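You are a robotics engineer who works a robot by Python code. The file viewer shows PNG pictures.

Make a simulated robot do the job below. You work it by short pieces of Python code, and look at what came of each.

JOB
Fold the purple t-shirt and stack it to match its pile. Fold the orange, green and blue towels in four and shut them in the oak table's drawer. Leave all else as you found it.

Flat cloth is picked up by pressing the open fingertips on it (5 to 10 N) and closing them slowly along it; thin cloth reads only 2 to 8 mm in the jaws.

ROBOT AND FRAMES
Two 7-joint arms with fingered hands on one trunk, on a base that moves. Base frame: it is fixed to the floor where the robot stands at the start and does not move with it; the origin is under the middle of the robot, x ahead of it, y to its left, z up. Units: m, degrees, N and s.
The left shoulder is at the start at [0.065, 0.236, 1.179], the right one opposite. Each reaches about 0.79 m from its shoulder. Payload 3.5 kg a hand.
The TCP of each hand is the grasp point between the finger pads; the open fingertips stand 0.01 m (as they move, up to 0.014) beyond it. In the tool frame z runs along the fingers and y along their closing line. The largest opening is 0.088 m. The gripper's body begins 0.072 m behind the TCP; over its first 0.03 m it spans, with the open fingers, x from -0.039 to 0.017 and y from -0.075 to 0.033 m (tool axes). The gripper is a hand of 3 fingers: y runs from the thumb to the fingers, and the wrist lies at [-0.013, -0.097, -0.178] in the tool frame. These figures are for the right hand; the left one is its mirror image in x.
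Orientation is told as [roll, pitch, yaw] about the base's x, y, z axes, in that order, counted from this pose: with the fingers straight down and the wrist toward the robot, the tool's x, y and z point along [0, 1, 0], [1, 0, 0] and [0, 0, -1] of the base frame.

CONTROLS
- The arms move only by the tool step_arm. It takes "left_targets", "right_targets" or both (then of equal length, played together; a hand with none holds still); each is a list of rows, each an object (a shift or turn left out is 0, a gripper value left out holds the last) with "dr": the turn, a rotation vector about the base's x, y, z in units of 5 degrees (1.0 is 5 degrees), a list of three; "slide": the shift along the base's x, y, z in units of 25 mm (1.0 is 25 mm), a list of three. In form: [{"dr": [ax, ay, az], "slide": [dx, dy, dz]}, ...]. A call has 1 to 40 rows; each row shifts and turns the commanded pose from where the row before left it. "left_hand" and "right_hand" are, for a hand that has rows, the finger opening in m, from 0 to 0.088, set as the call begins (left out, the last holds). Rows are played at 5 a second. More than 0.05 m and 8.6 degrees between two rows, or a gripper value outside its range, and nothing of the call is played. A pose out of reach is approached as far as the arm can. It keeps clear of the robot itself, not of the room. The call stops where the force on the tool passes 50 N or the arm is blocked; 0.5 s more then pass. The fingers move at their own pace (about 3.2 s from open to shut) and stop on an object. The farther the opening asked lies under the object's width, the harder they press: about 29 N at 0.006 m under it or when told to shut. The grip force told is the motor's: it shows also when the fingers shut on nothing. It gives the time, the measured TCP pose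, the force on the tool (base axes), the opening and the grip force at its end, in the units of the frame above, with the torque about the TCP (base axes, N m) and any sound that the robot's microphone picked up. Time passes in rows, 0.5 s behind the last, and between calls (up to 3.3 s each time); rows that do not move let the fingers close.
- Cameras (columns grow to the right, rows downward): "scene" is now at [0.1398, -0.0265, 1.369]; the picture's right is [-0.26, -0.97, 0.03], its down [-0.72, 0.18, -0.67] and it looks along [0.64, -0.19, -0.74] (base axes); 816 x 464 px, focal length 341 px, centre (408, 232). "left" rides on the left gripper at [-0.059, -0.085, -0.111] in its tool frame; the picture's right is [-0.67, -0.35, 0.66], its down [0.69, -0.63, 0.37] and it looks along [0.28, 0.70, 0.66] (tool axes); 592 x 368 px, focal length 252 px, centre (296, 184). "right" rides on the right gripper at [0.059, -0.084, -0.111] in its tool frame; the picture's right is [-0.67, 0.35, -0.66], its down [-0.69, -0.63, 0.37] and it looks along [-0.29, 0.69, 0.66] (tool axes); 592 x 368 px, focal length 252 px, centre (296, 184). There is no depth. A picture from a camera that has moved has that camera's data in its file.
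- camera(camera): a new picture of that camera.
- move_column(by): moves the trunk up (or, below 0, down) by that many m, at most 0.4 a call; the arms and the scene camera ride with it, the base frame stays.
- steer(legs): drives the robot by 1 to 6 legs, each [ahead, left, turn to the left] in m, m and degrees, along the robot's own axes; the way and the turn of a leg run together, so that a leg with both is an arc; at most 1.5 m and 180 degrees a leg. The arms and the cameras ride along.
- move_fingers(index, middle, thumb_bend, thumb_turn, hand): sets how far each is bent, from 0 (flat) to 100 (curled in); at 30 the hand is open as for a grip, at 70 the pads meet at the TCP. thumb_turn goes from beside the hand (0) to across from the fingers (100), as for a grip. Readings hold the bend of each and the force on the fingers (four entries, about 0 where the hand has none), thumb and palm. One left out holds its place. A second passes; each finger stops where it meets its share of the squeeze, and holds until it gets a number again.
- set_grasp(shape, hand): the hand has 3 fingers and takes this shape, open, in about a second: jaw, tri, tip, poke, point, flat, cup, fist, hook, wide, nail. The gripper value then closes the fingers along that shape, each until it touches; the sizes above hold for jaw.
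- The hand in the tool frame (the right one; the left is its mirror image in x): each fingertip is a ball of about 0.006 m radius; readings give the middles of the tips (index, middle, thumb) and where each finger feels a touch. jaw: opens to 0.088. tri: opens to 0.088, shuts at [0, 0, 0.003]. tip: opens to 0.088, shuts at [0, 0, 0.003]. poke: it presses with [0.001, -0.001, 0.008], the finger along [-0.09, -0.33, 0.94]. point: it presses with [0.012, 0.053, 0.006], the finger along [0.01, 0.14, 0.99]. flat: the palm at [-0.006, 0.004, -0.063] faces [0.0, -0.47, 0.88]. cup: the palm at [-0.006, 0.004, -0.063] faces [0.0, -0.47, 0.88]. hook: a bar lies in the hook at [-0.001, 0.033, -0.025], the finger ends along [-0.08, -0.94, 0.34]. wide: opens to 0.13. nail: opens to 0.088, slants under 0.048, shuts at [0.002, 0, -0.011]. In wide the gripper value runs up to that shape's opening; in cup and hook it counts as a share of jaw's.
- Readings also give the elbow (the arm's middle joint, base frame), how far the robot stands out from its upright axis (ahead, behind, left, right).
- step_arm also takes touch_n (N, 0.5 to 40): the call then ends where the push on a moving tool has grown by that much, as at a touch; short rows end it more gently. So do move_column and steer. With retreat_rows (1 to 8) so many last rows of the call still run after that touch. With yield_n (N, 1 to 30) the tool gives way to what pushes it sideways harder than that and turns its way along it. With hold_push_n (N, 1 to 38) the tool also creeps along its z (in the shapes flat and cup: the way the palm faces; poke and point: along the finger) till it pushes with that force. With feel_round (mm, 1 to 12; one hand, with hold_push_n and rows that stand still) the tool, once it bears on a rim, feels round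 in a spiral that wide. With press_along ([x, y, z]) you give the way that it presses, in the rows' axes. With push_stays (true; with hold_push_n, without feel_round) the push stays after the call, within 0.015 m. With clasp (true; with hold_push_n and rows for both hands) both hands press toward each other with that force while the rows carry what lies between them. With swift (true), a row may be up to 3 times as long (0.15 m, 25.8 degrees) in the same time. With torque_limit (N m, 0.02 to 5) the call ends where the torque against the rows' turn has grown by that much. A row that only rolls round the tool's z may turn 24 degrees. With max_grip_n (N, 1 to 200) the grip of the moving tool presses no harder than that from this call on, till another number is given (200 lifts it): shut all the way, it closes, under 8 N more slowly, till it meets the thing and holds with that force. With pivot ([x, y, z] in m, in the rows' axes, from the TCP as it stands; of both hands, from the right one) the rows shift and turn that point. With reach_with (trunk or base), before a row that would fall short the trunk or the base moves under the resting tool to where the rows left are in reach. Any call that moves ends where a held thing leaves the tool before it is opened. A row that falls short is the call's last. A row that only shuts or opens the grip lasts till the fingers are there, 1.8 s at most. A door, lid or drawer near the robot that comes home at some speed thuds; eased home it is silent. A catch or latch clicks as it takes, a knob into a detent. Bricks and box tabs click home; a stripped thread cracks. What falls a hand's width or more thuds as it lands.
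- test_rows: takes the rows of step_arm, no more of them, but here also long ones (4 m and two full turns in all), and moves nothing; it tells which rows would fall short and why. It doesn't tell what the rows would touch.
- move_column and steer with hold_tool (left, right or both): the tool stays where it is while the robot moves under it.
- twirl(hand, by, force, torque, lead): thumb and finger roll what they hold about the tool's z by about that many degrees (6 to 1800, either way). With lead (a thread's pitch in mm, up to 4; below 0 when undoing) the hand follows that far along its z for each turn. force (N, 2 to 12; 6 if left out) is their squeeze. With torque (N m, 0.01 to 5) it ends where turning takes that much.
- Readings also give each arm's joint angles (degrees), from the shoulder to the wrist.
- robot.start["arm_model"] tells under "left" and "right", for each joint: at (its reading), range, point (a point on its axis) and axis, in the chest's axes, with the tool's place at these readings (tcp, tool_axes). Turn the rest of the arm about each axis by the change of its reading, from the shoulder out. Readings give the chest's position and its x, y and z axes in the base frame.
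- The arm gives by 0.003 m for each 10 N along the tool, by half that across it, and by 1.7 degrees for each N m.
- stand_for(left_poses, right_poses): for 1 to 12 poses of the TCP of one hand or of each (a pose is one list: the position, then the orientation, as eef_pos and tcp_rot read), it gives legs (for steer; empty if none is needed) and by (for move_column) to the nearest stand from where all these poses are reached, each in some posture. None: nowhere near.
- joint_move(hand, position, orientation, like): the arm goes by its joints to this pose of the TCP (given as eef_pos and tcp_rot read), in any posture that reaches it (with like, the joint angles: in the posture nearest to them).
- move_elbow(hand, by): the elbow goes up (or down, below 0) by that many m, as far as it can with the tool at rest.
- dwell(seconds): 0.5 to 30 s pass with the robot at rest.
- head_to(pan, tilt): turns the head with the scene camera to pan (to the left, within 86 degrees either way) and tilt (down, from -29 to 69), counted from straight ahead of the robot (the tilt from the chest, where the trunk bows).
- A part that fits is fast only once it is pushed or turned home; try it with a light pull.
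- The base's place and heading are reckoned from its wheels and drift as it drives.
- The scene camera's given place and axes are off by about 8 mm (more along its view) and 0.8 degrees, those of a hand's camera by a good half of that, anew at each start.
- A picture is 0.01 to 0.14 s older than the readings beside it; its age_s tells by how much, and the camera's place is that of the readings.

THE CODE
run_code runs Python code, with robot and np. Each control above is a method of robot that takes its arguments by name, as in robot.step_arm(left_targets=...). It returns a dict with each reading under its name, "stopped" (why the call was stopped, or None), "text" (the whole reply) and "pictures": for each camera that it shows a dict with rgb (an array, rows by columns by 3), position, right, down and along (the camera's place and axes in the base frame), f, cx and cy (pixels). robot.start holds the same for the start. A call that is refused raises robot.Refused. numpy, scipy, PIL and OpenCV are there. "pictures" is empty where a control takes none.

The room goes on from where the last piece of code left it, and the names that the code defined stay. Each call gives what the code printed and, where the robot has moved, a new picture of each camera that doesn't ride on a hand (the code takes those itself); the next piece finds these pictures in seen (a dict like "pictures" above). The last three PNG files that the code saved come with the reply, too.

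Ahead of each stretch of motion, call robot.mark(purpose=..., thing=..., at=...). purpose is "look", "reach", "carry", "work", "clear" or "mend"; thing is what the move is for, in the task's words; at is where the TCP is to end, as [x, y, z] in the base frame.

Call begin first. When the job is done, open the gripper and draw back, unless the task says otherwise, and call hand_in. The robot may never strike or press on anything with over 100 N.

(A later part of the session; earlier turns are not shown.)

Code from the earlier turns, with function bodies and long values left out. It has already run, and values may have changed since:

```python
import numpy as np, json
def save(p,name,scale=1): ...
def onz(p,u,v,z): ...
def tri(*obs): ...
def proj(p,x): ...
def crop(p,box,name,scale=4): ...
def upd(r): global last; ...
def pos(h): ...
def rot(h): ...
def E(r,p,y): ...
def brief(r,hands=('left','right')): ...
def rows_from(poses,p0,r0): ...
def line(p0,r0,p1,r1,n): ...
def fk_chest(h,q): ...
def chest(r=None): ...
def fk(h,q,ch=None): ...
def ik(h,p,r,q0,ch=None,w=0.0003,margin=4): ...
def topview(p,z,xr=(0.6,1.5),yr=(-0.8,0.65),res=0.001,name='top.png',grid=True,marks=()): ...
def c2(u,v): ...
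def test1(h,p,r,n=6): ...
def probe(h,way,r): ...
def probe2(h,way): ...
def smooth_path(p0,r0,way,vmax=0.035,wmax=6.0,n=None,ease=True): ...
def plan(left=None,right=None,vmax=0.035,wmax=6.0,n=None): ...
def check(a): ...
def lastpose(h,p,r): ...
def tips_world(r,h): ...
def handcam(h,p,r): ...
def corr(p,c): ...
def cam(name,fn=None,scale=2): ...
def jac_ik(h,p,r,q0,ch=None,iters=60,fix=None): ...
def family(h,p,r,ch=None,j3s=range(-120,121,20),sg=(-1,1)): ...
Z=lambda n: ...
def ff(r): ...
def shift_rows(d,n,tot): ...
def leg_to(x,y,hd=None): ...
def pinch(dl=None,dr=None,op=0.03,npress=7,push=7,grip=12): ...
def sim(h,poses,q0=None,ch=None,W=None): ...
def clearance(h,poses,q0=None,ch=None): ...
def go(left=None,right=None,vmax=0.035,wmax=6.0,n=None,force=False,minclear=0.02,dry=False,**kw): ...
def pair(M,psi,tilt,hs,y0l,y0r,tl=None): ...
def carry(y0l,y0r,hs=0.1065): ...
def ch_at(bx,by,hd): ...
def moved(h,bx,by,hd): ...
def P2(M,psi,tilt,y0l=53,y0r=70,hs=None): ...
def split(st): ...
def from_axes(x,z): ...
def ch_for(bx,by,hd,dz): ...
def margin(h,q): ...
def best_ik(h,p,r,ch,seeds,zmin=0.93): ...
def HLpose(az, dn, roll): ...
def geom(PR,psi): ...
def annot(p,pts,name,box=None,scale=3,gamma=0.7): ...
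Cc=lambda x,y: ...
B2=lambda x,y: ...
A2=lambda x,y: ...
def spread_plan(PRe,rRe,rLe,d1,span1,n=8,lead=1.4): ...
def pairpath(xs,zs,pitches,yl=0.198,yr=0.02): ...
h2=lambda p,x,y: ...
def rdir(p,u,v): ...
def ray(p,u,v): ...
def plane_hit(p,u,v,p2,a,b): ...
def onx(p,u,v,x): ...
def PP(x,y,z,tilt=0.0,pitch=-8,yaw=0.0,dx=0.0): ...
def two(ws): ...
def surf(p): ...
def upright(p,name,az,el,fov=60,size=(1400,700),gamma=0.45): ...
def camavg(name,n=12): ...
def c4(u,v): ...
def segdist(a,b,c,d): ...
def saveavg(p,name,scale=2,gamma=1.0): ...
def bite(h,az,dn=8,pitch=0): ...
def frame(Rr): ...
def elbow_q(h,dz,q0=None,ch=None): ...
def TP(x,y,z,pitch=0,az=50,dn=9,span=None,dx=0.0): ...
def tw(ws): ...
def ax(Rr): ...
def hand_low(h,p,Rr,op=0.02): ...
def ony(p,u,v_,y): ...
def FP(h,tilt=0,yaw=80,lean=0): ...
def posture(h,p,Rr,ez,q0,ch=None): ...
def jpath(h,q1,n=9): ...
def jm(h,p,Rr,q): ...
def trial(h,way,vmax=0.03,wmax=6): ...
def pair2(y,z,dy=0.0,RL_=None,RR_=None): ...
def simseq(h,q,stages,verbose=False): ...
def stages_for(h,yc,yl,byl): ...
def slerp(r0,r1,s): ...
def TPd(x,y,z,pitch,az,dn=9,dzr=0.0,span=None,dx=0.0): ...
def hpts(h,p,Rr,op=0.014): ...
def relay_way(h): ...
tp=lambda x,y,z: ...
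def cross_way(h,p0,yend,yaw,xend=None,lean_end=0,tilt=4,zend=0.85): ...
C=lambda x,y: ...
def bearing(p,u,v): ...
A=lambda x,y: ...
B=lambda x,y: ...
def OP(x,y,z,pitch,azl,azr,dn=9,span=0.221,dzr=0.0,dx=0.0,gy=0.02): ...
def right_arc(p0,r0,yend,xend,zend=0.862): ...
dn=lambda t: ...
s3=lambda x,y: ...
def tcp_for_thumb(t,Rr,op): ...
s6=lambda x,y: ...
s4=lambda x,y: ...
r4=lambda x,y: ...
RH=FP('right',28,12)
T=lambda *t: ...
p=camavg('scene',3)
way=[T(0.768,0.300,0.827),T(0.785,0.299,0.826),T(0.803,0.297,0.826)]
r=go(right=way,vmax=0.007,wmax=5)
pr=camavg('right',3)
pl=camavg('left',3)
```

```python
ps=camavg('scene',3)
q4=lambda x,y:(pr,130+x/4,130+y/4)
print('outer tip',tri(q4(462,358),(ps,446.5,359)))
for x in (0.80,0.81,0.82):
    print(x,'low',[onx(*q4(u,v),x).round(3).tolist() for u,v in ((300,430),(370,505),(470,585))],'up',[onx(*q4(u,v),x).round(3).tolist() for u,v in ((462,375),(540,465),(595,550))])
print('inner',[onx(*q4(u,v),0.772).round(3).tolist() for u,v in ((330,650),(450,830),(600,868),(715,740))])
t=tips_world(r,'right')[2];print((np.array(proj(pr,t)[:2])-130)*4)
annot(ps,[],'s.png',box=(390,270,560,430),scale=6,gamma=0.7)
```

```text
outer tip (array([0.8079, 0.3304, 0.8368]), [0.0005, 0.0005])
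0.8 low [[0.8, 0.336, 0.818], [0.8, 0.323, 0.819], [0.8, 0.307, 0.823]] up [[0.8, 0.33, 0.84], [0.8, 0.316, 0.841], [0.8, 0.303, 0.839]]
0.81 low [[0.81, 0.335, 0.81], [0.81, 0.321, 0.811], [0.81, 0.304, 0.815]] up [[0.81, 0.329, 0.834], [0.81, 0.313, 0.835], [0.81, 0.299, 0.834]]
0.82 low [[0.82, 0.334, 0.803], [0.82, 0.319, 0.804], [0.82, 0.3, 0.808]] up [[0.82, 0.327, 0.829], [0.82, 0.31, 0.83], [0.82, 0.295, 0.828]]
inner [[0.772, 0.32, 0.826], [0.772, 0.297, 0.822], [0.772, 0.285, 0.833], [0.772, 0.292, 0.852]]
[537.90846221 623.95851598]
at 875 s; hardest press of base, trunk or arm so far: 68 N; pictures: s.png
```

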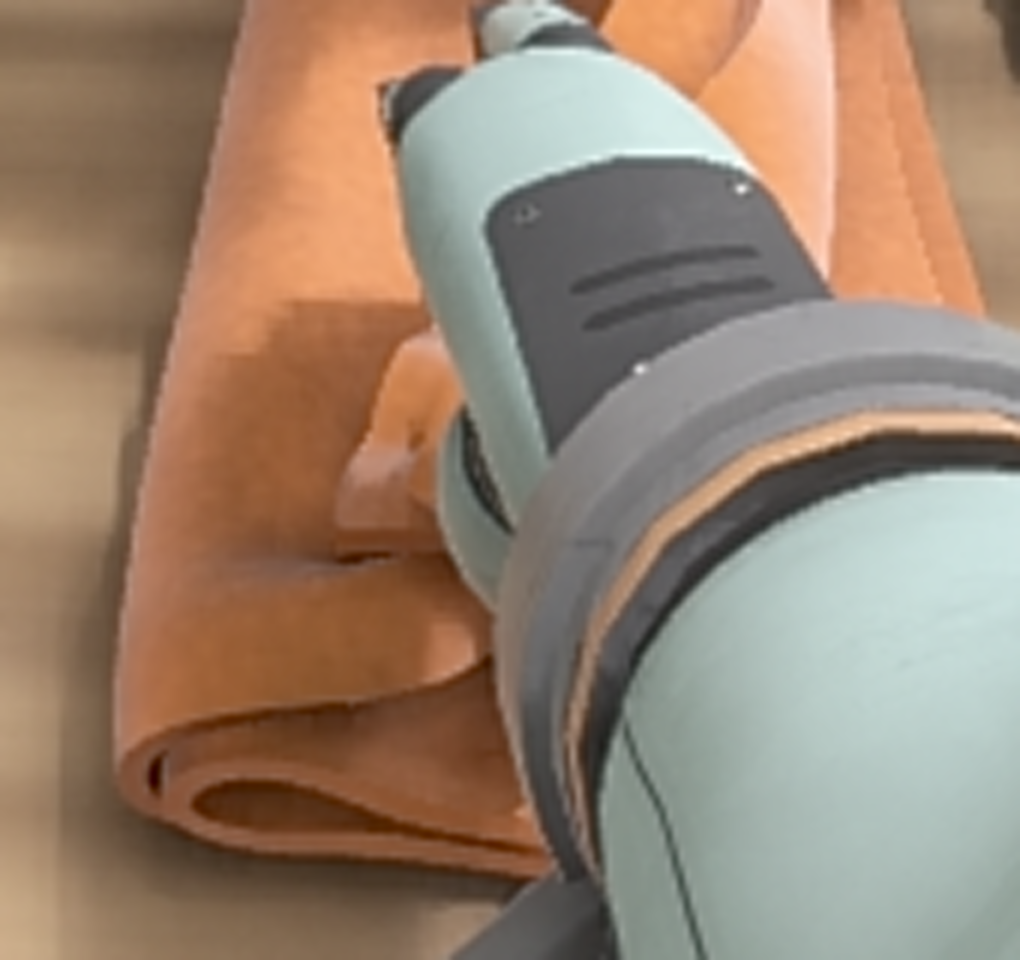

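```python
way=[T(0.797,0.303,0.829),T(0.803,0.305,0.8305),T(0.818,0.304,0.8305)]
r=go(right=way,vmax=0.005,wmax=5)
print(tips_world(r,'right').round(3))
pr=camavg('right',3); annot(pr,[],'r.png',box=(100,120,380,368),scale=4,gamma=0.7)
ps=camavg('scene',3);annot(ps,[],'s.png',box=(390,270,560,430),scale=6,gamma=0.7)
```

```text
t=877.4 stopped=None base=[0.2577, 0.3052, 0.7] chest=[0.3761, 0.3046, 0.9064]
  right p=[0.8441, 0.3109, 0.8469] r=[-6.7, -27.3, 13.8] F=[-1.0, 0.4, 0.1] w=0.0496 gf=0.1 q=[128.7, 49.6, -78.9, 125.9, 77.4, -113.5, 129.4] elb=[0.716, -0.004, 0.991]
[[0.871 0.323 0.858]
 [0.874 0.309 0.859]
 [0.818 0.305 0.829]]
at 878 s; hardest press of base, trunk or arm so far: 68 N; pictures: scene, r.png, s.png
```

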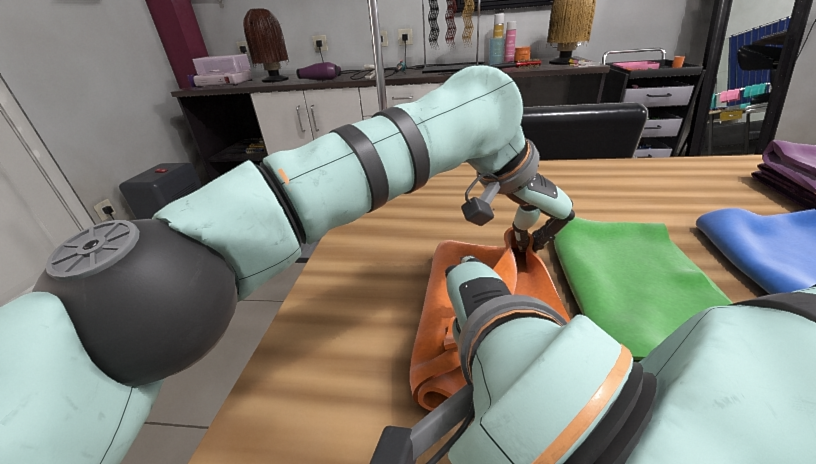

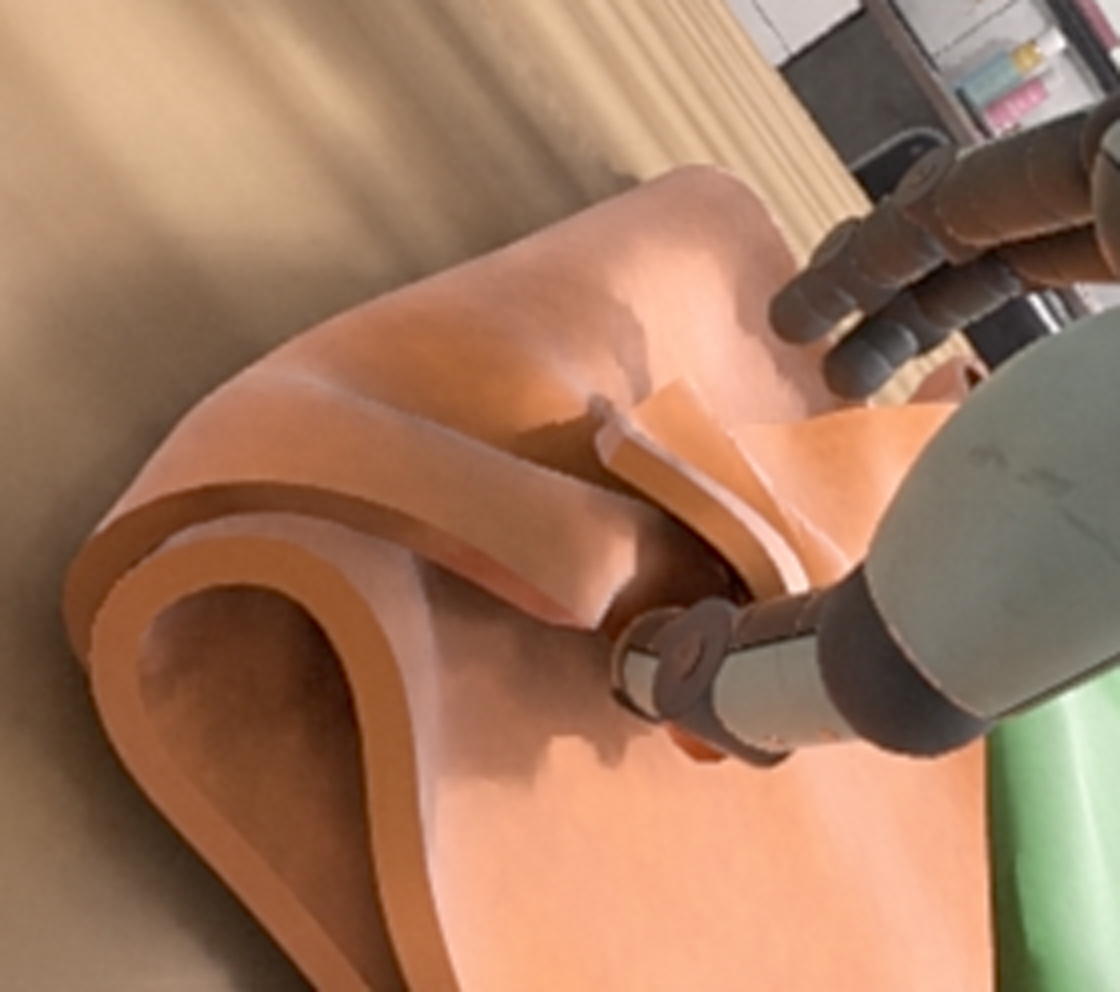

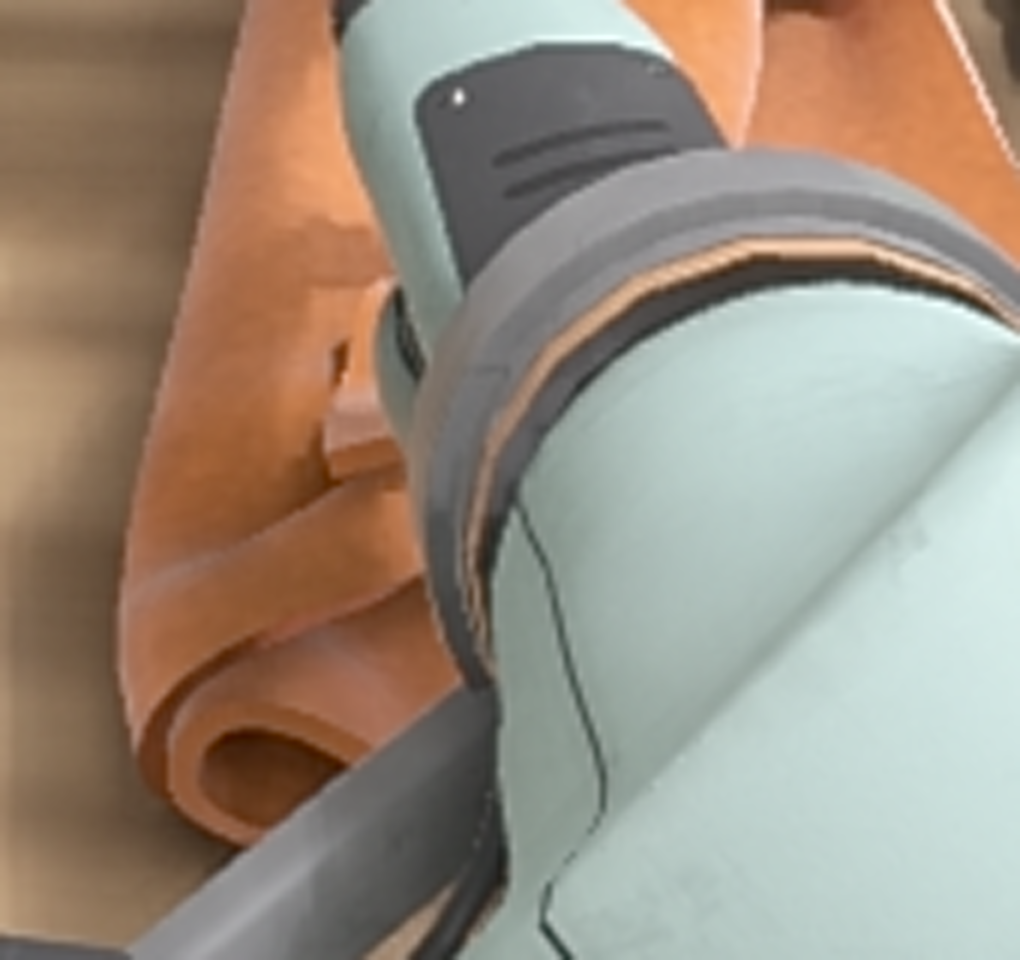

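```python
q4=lambda x,y:(pr,100+x/4,120+y/4); s6=lambda x,y:(ps,390+x/6,270+y/6)
print('tip low corner',tri(q4(606,462),s6(332,478)),'tip top',tri(q4(618,425),s6(327,448)))
print('ruck hem',tri(q4(430,535),s6(270,640)))
for x in (0.815,0.825,0.835):
    print(x,'up hem',[onx(*q4(u,v),x).round(3).tolist() for u,v in ((612,445),(690,505),(770,580))],'ruck top',[onx(*q4(u,v),x).round(3).tolist() for u,v in ((450,435),(560,475),(640,505))])
pl=camavg('left',3); saveavg(pl,'l.png'); saveavg(ps,'s.png')
```

```text
tip low corner (array([0.8126, 0.3316, 0.8436]), [0.0004, 0.0004]) tip top (array([0.8172, 0.333 , 0.8451]), [0.001, 0.001])
ruck hem (array([0.7899, 0.3397, 0.8362]), [0.0007, 0.0007])
0.815 up hem [[0.815, 0.333, 0.844], [0.815, 0.321, 0.848], [0.815, 0.308, 0.85]] ruck top [[0.815, 0.345, 0.828], [0.815, 0.333, 0.837], [0.815, 0.325, 0.843]]
0.825 up hem [[0.825, 0.331, 0.839], [0.825, 0.318, 0.843], [0.825, 0.304, 0.845]] ruck top [[0.825, 0.344, 0.821], [0.825, 0.331, 0.83], [0.825, 0.322, 0.837]]
0.835 up hem [[0.835, 0.329, 0.834], [0.835, 0.315, 0.838], [0.835, 0.299, 0.841]] ruck top [[0.835, 0.343, 0.814], [0.835, 0.329, 0.824], [0.835, 0.319, 0.831]]
at 878 s; hardest press of base, trunk or arm so far: 68 N; pictures: l.png, s.png
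```

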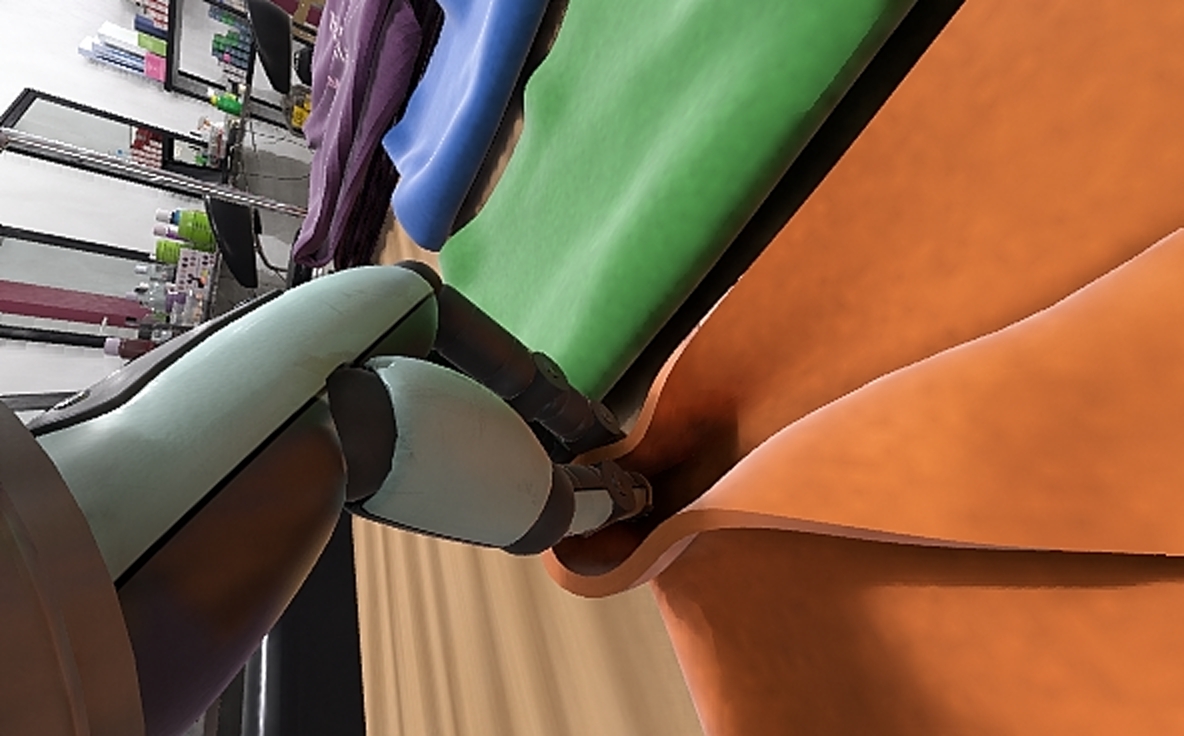

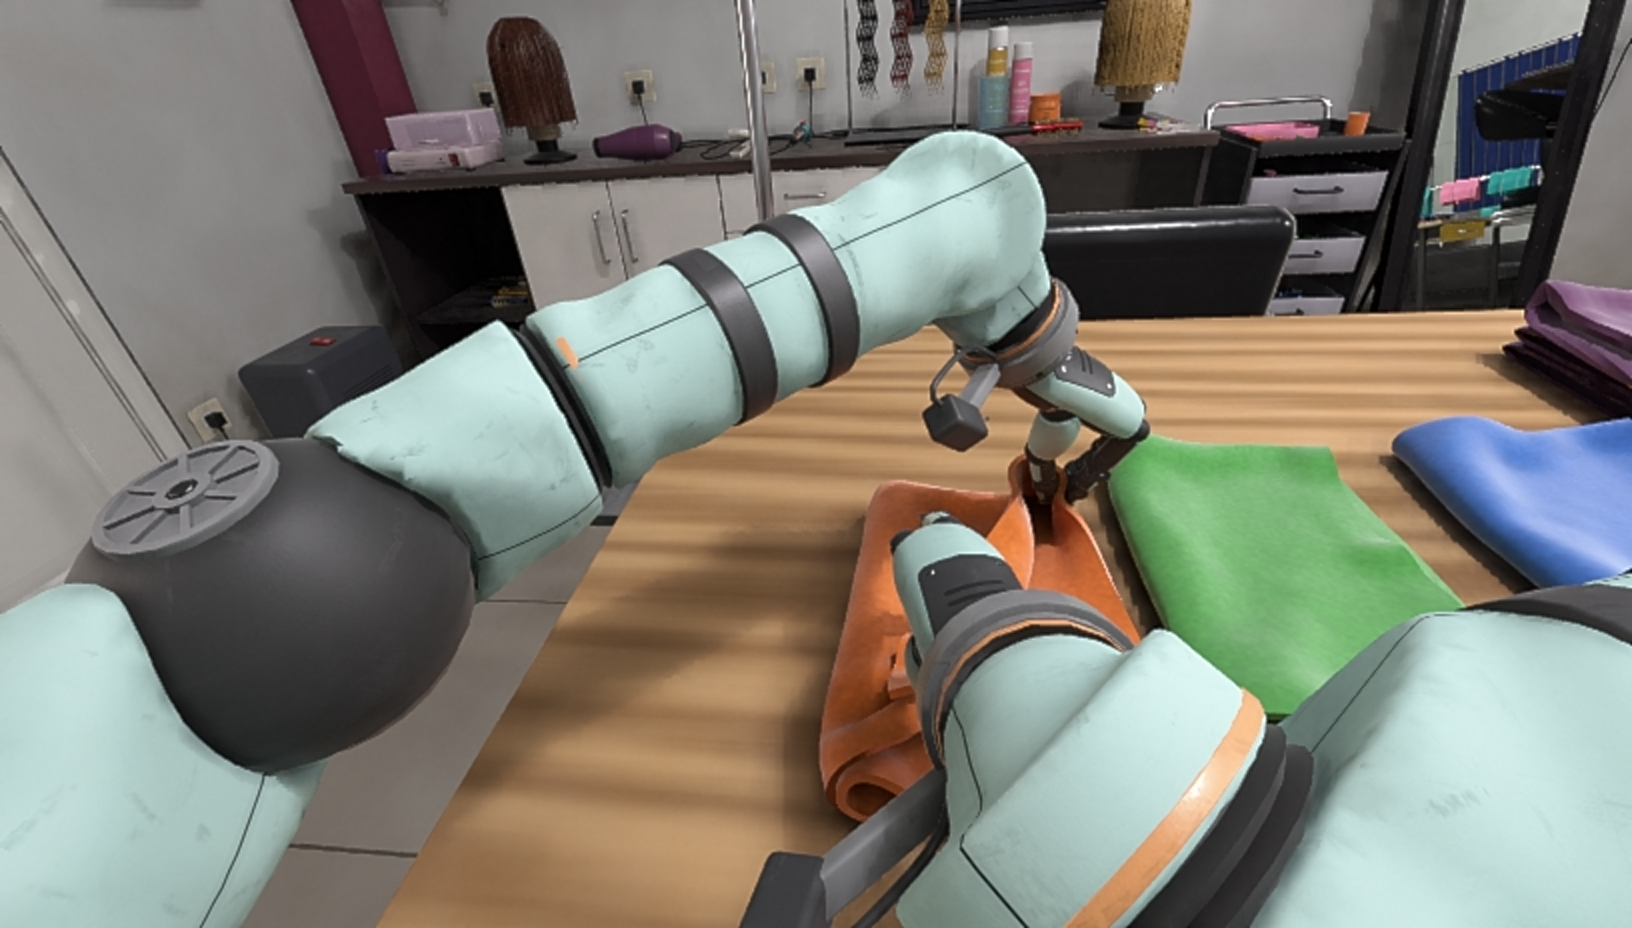

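```python
r=go(right=[T(0.820,0.311,0.843)],vmax=0.005)
pr=camavg('right',3); annot(pr,[],'r0.png',box=(100,120,380,368),scale=3,gamma=0.7)
d=-ax(RH)[:,1]*0.025
r=upd(robot.step_arm(right_targets=shift_rows(d+[0.003,0,0],9,12),right_hand=0,max_grip_n=14));brief(r,['right'])
print(r['right_fingertips'],tips_world(r,'right').round(3))
pr=camavg('right',3); annot(pr,[],'r.png',box=(100,120,380,368),scale=4,gamma=0.7)
```

```text
t=879.3 stopped=None base=[0.2577, 0.3052, 0.7] chest=[0.3761, 0.3046, 0.9064]
  right p=[0.8466, 0.3179, 0.8598] r=[-6.1, -27.2, 13.1] F=[0.1, -0.3, -0.7] w=0.0496 gf=0.1 q=[130.2, 48.6, -77.9, 123.8, 79.3, -113.6, 129.0] elb=[0.715, 0.003, 0.998]
t=881.8 stopped=None base=[0.2577, 0.3052, 0.7] chest=[0.376, 0.3046, 0.9064]
  right p=[0.8276, 0.3125, 0.8482] r=[-6.1, -27.2, 13.1] F=[1.2, 0.9, 0.6] w=0.0 gf=14.2 q=[130.4, 48.8, -79.3, 128.3, 80.9, -117.2, 134.7] elb=[0.715, 0.002, 0.999]
[[0.0038, 0.005, 0.0041], [-0.0089, 0.0059, 0.0053], [-0.0005, -0.01, 0.0041]] [[0.833 0.317 0.847]
 [0.837 0.305 0.847]
 [0.821 0.31  0.84 ]]
at 882 s; hardest press of base, trunk or arm so far: 68 N; pictures: scene, r0.png, r.png
```

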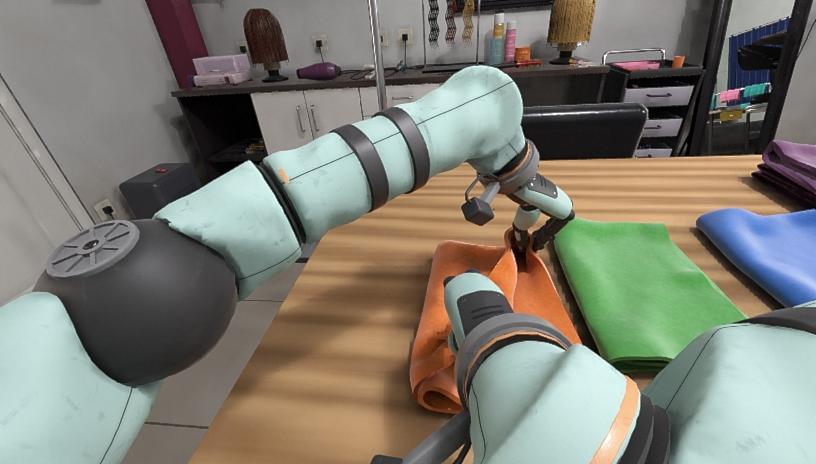

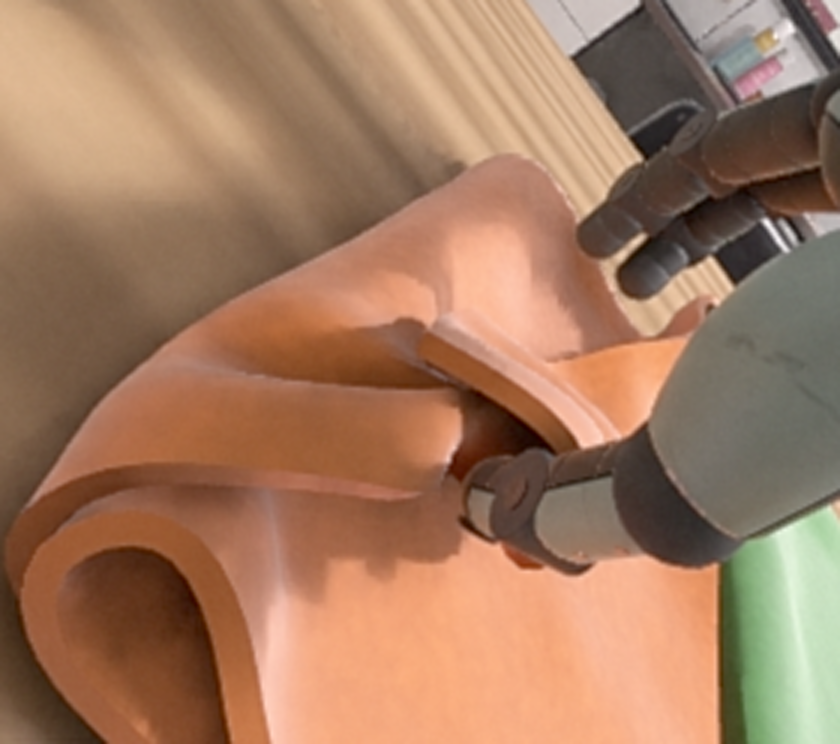

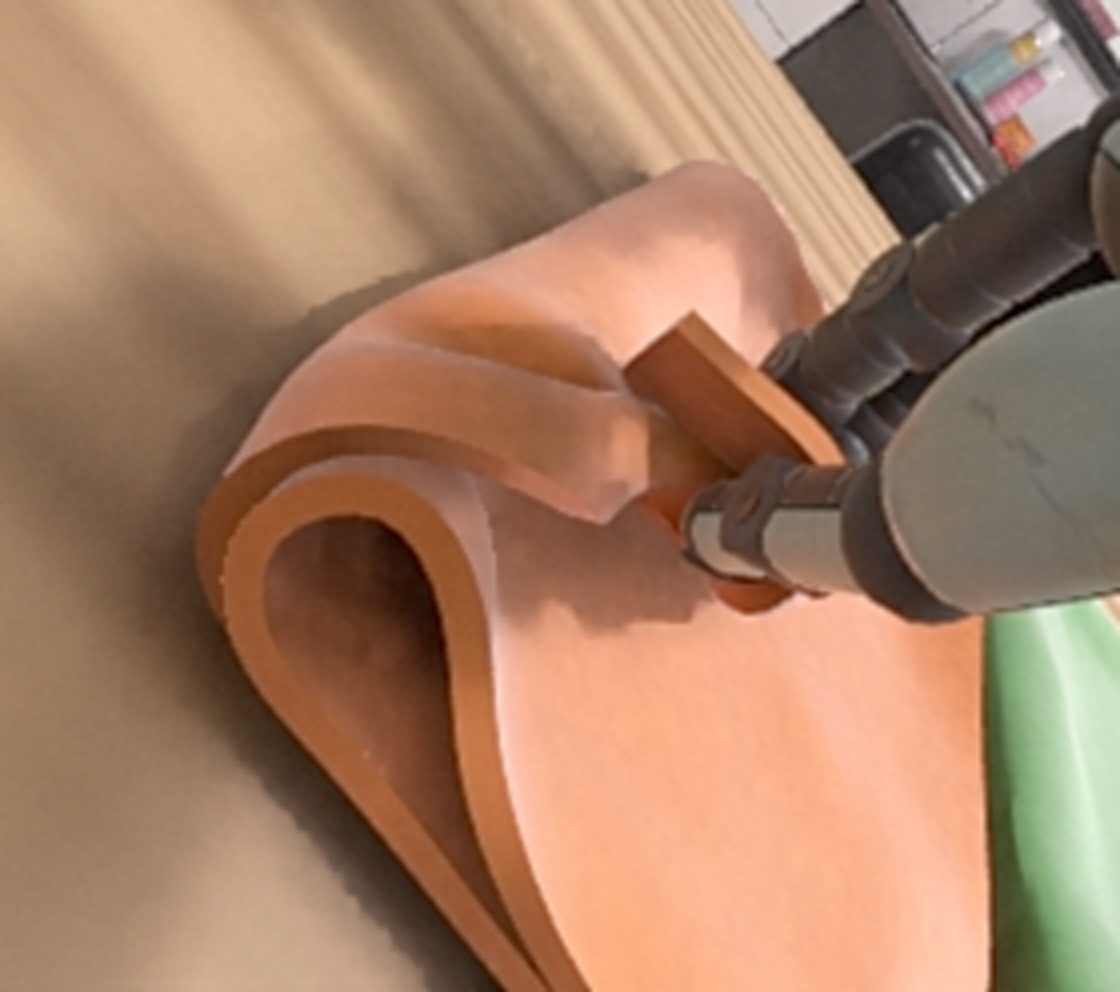

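```python
Re=E(50,0,0)*FP('right',4,2)
way=[(np.array([0.822,0.30,0.874]),slerp(RH,Re,0.2)),(np.array([0.806,0.27,0.873]),slerp(RH,Re,0.6)),(np.array([0.795,0.243,0.846]),Re)]
go(right=way,vmax=0.01,wmax=5,dry=True)
robot.mark(purpose='mend',thing='orange towel',at=[float(v) for v in way[-1][0]])
r=go(right=way,vmax=0.01,wmax=5)
pr=camavg('right',3); saveavg(pr,'r.png')
ps=camavg('scene',3);annot(ps,[],'s.png',box=(380,170,680,464),scale=4,gamma=0.9)
pl=camavg('left',3); saveavg(pl,'l.png')
```

```text
clear right 0.085 (15, np.float64(0.6)) end q [ 96.  85. -54. 140.  66. -54. 132.] elbow [ 0.609 -0.174  0.932] maxerr 0.0
rows 16 ok True
t=885.5 stopped=None base=[0.2577, 0.3052, 0.7] chest=[0.3768, 0.3038, 0.9044]
  right p=[0.7945, 0.2418, 0.8456] r=[49.9, -4.4, -2.0] F=[1.8, 2.1, 1.3] w=0.0 gf=14.1 q=[98.0, 85.3, -54.5, 141.1, 66.7, -55.6, 133.2] elb=[0.606, -0.175, 0.934]
at 886 s; hardest press of base, trunk or arm so far: 68 N; pictures: scene, r.png, s.png, l.png
```

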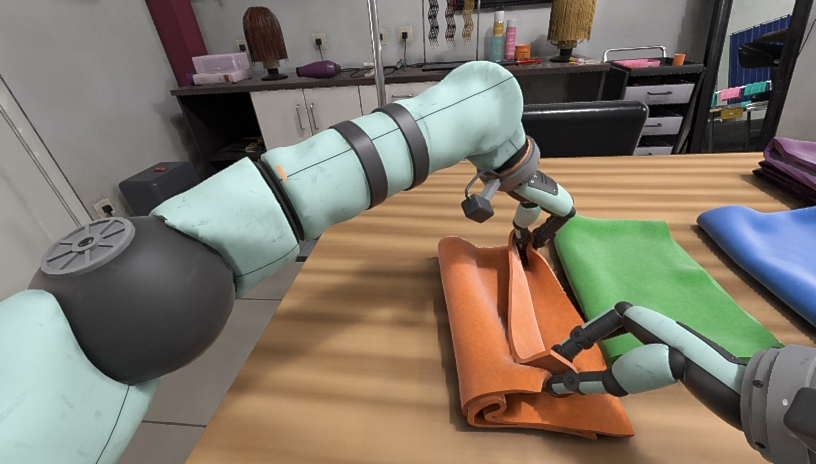

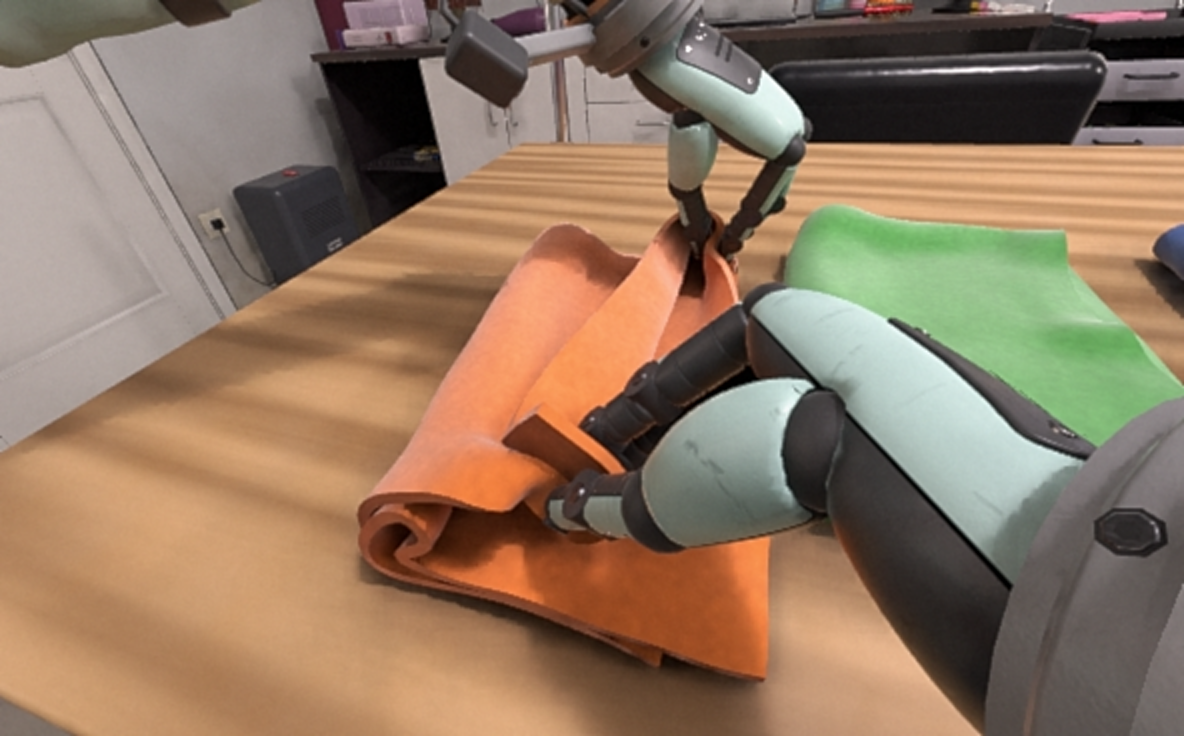

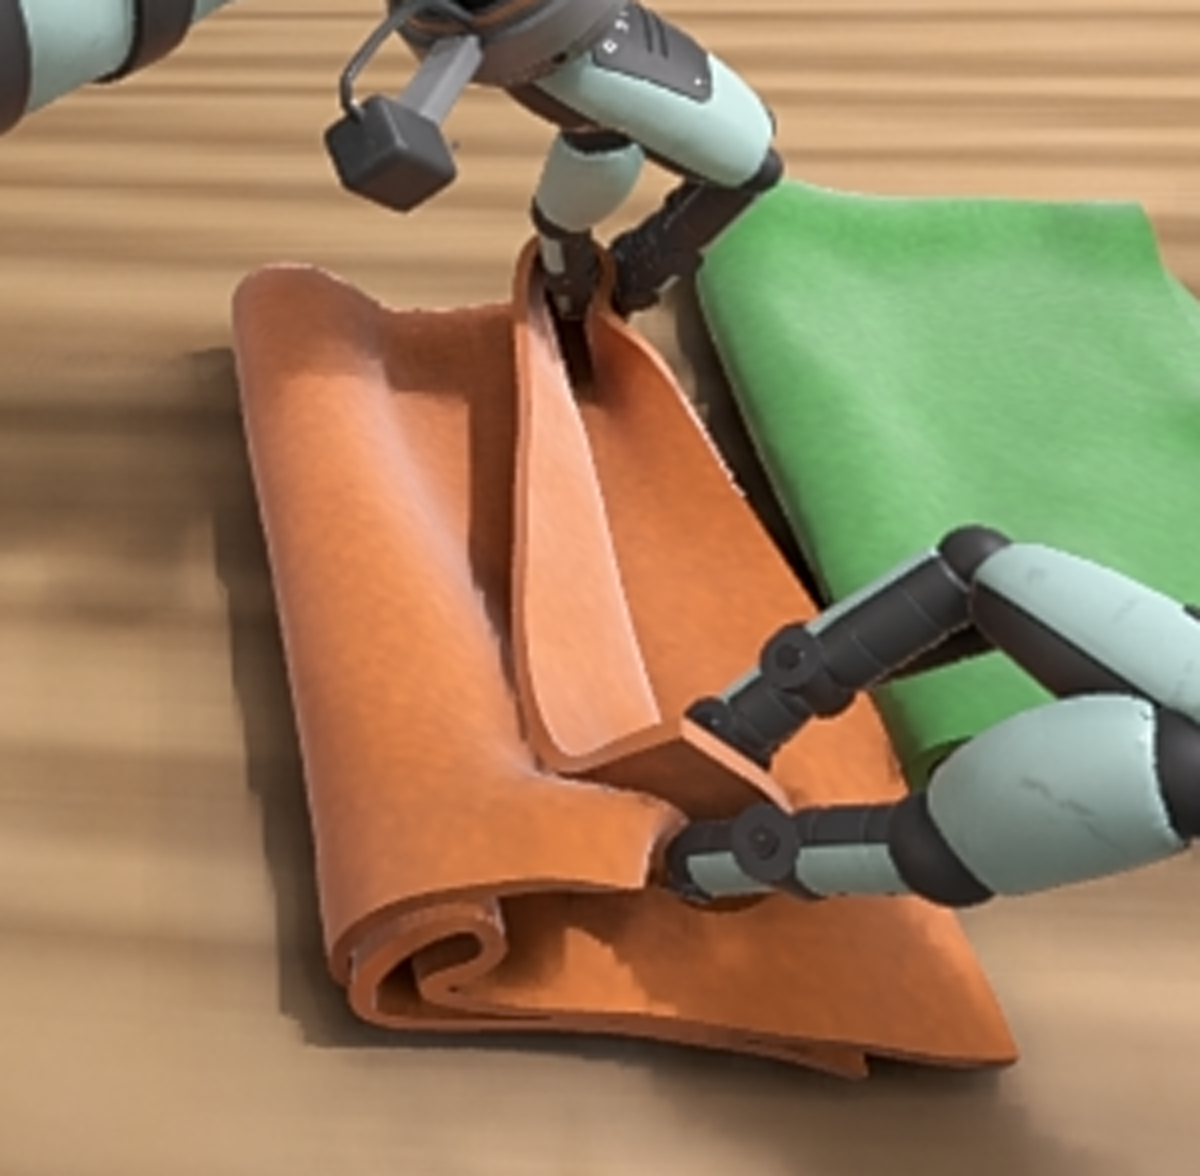

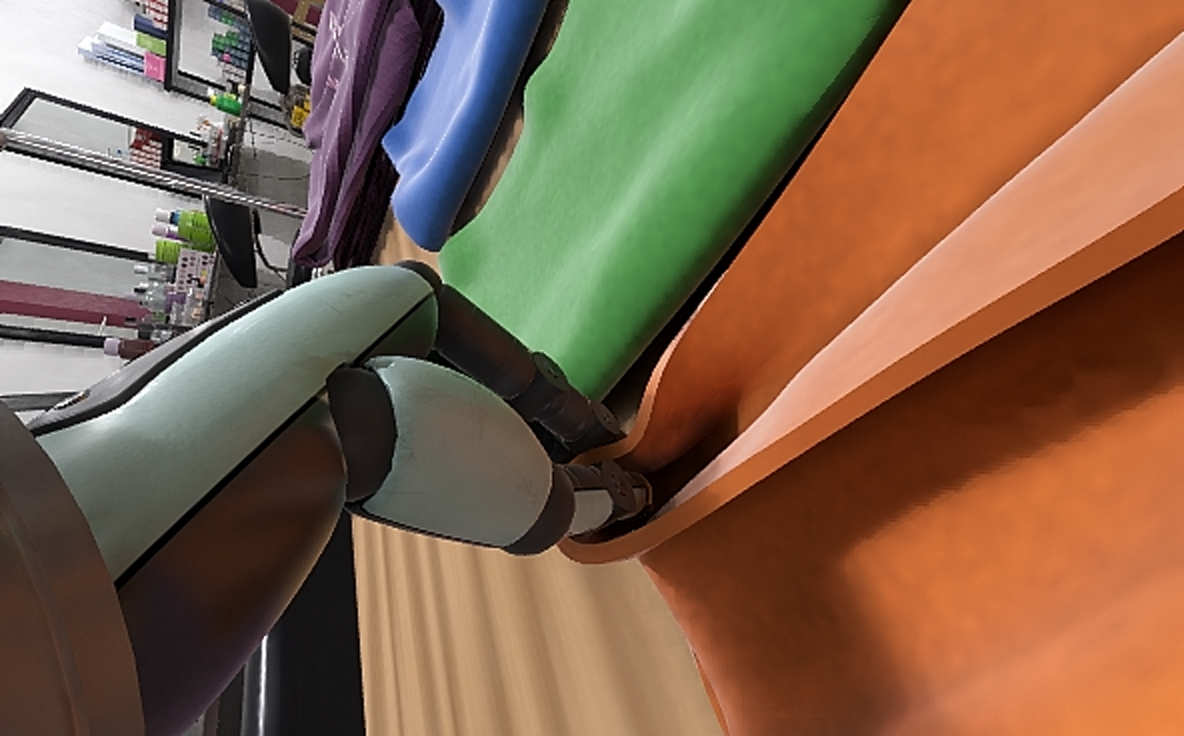

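```python
R35=E(38,0,0)*FP('right',4,6)
wr=[(np.array([0.803,0.28,0.882]),Re),(np.array([0.812,0.335,0.892]),slerp(Re,R35,0.6)),(np.array([0.825,0.395,0.862]),R35)]
wl=[(np.array([0.992,0.238,0.846]),FP('left',16,84,-4)),(np.array([0.99,0.262,0.862]),FP('left',14,84,0)),(np.array([0.986,0.288,0.868]),FP('left',12,84,0))]
go(left=wl,right=wr,vmax=0.013,wmax=4,dry=True)
robot.mark(purpose='mend',thing='orange towel',at=[float(v) for v in wr[-1][0]])
r=go(left=wl,right=wr,vmax=0.013,wmax=4)
pr=camavg('right',3); saveavg(pr,'r.png')
ps=camavg('scene',3);annot(ps,[],'s.png',box=(300,150,680,464),scale=4,gamma=0.9)
pl=camavg('left',3); saveavg(pl,'l.png')
```

```text
clear left 0.107 (0, np.float64(0.0)) end q [128.  37. -72.  52. 136. -79. -24.] elbow [0.73  0.557 0.976] maxerr 0.0001
clear right 0.077 (5, np.float64(0.0)) end q [120.  50. -67. 119.  75. -81. 137.] elbow [ 0.726 -0.013  0.95 ] maxerr 0.0002
rows 17 ok True
t=890.1 stopped=None base=[0.2577, 0.3052, 0.7] chest=[0.3765, 0.3048, 0.9057]
  left p=[0.9859, 0.2884, 0.8678] r=[12.1, -1.4, -84.0] F=[-0.1, -3.4, 1.0] w=0.0 gf=15.6 q=[128.4, 38.2, -72.6, 53.4, 136.0, -78.0, -23.2] elb=[0.725, 0.561, 0.981]
  right p=[0.8252, 0.3963, 0.8624] r=[37.7, -6.6, 2.5] F=[1.3, 2.1, 0.1] w=0.0 gf=13.6 q=[120.4, 49.3, -66.9, 118.4, 75.1, -80.3, 137.0] elb=[0.7211, -0.013, 0.956]
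at 890 s; hardest press of base, trunk or arm so far: 68 N; pictures: scene, r.png, s.png, l.png
```

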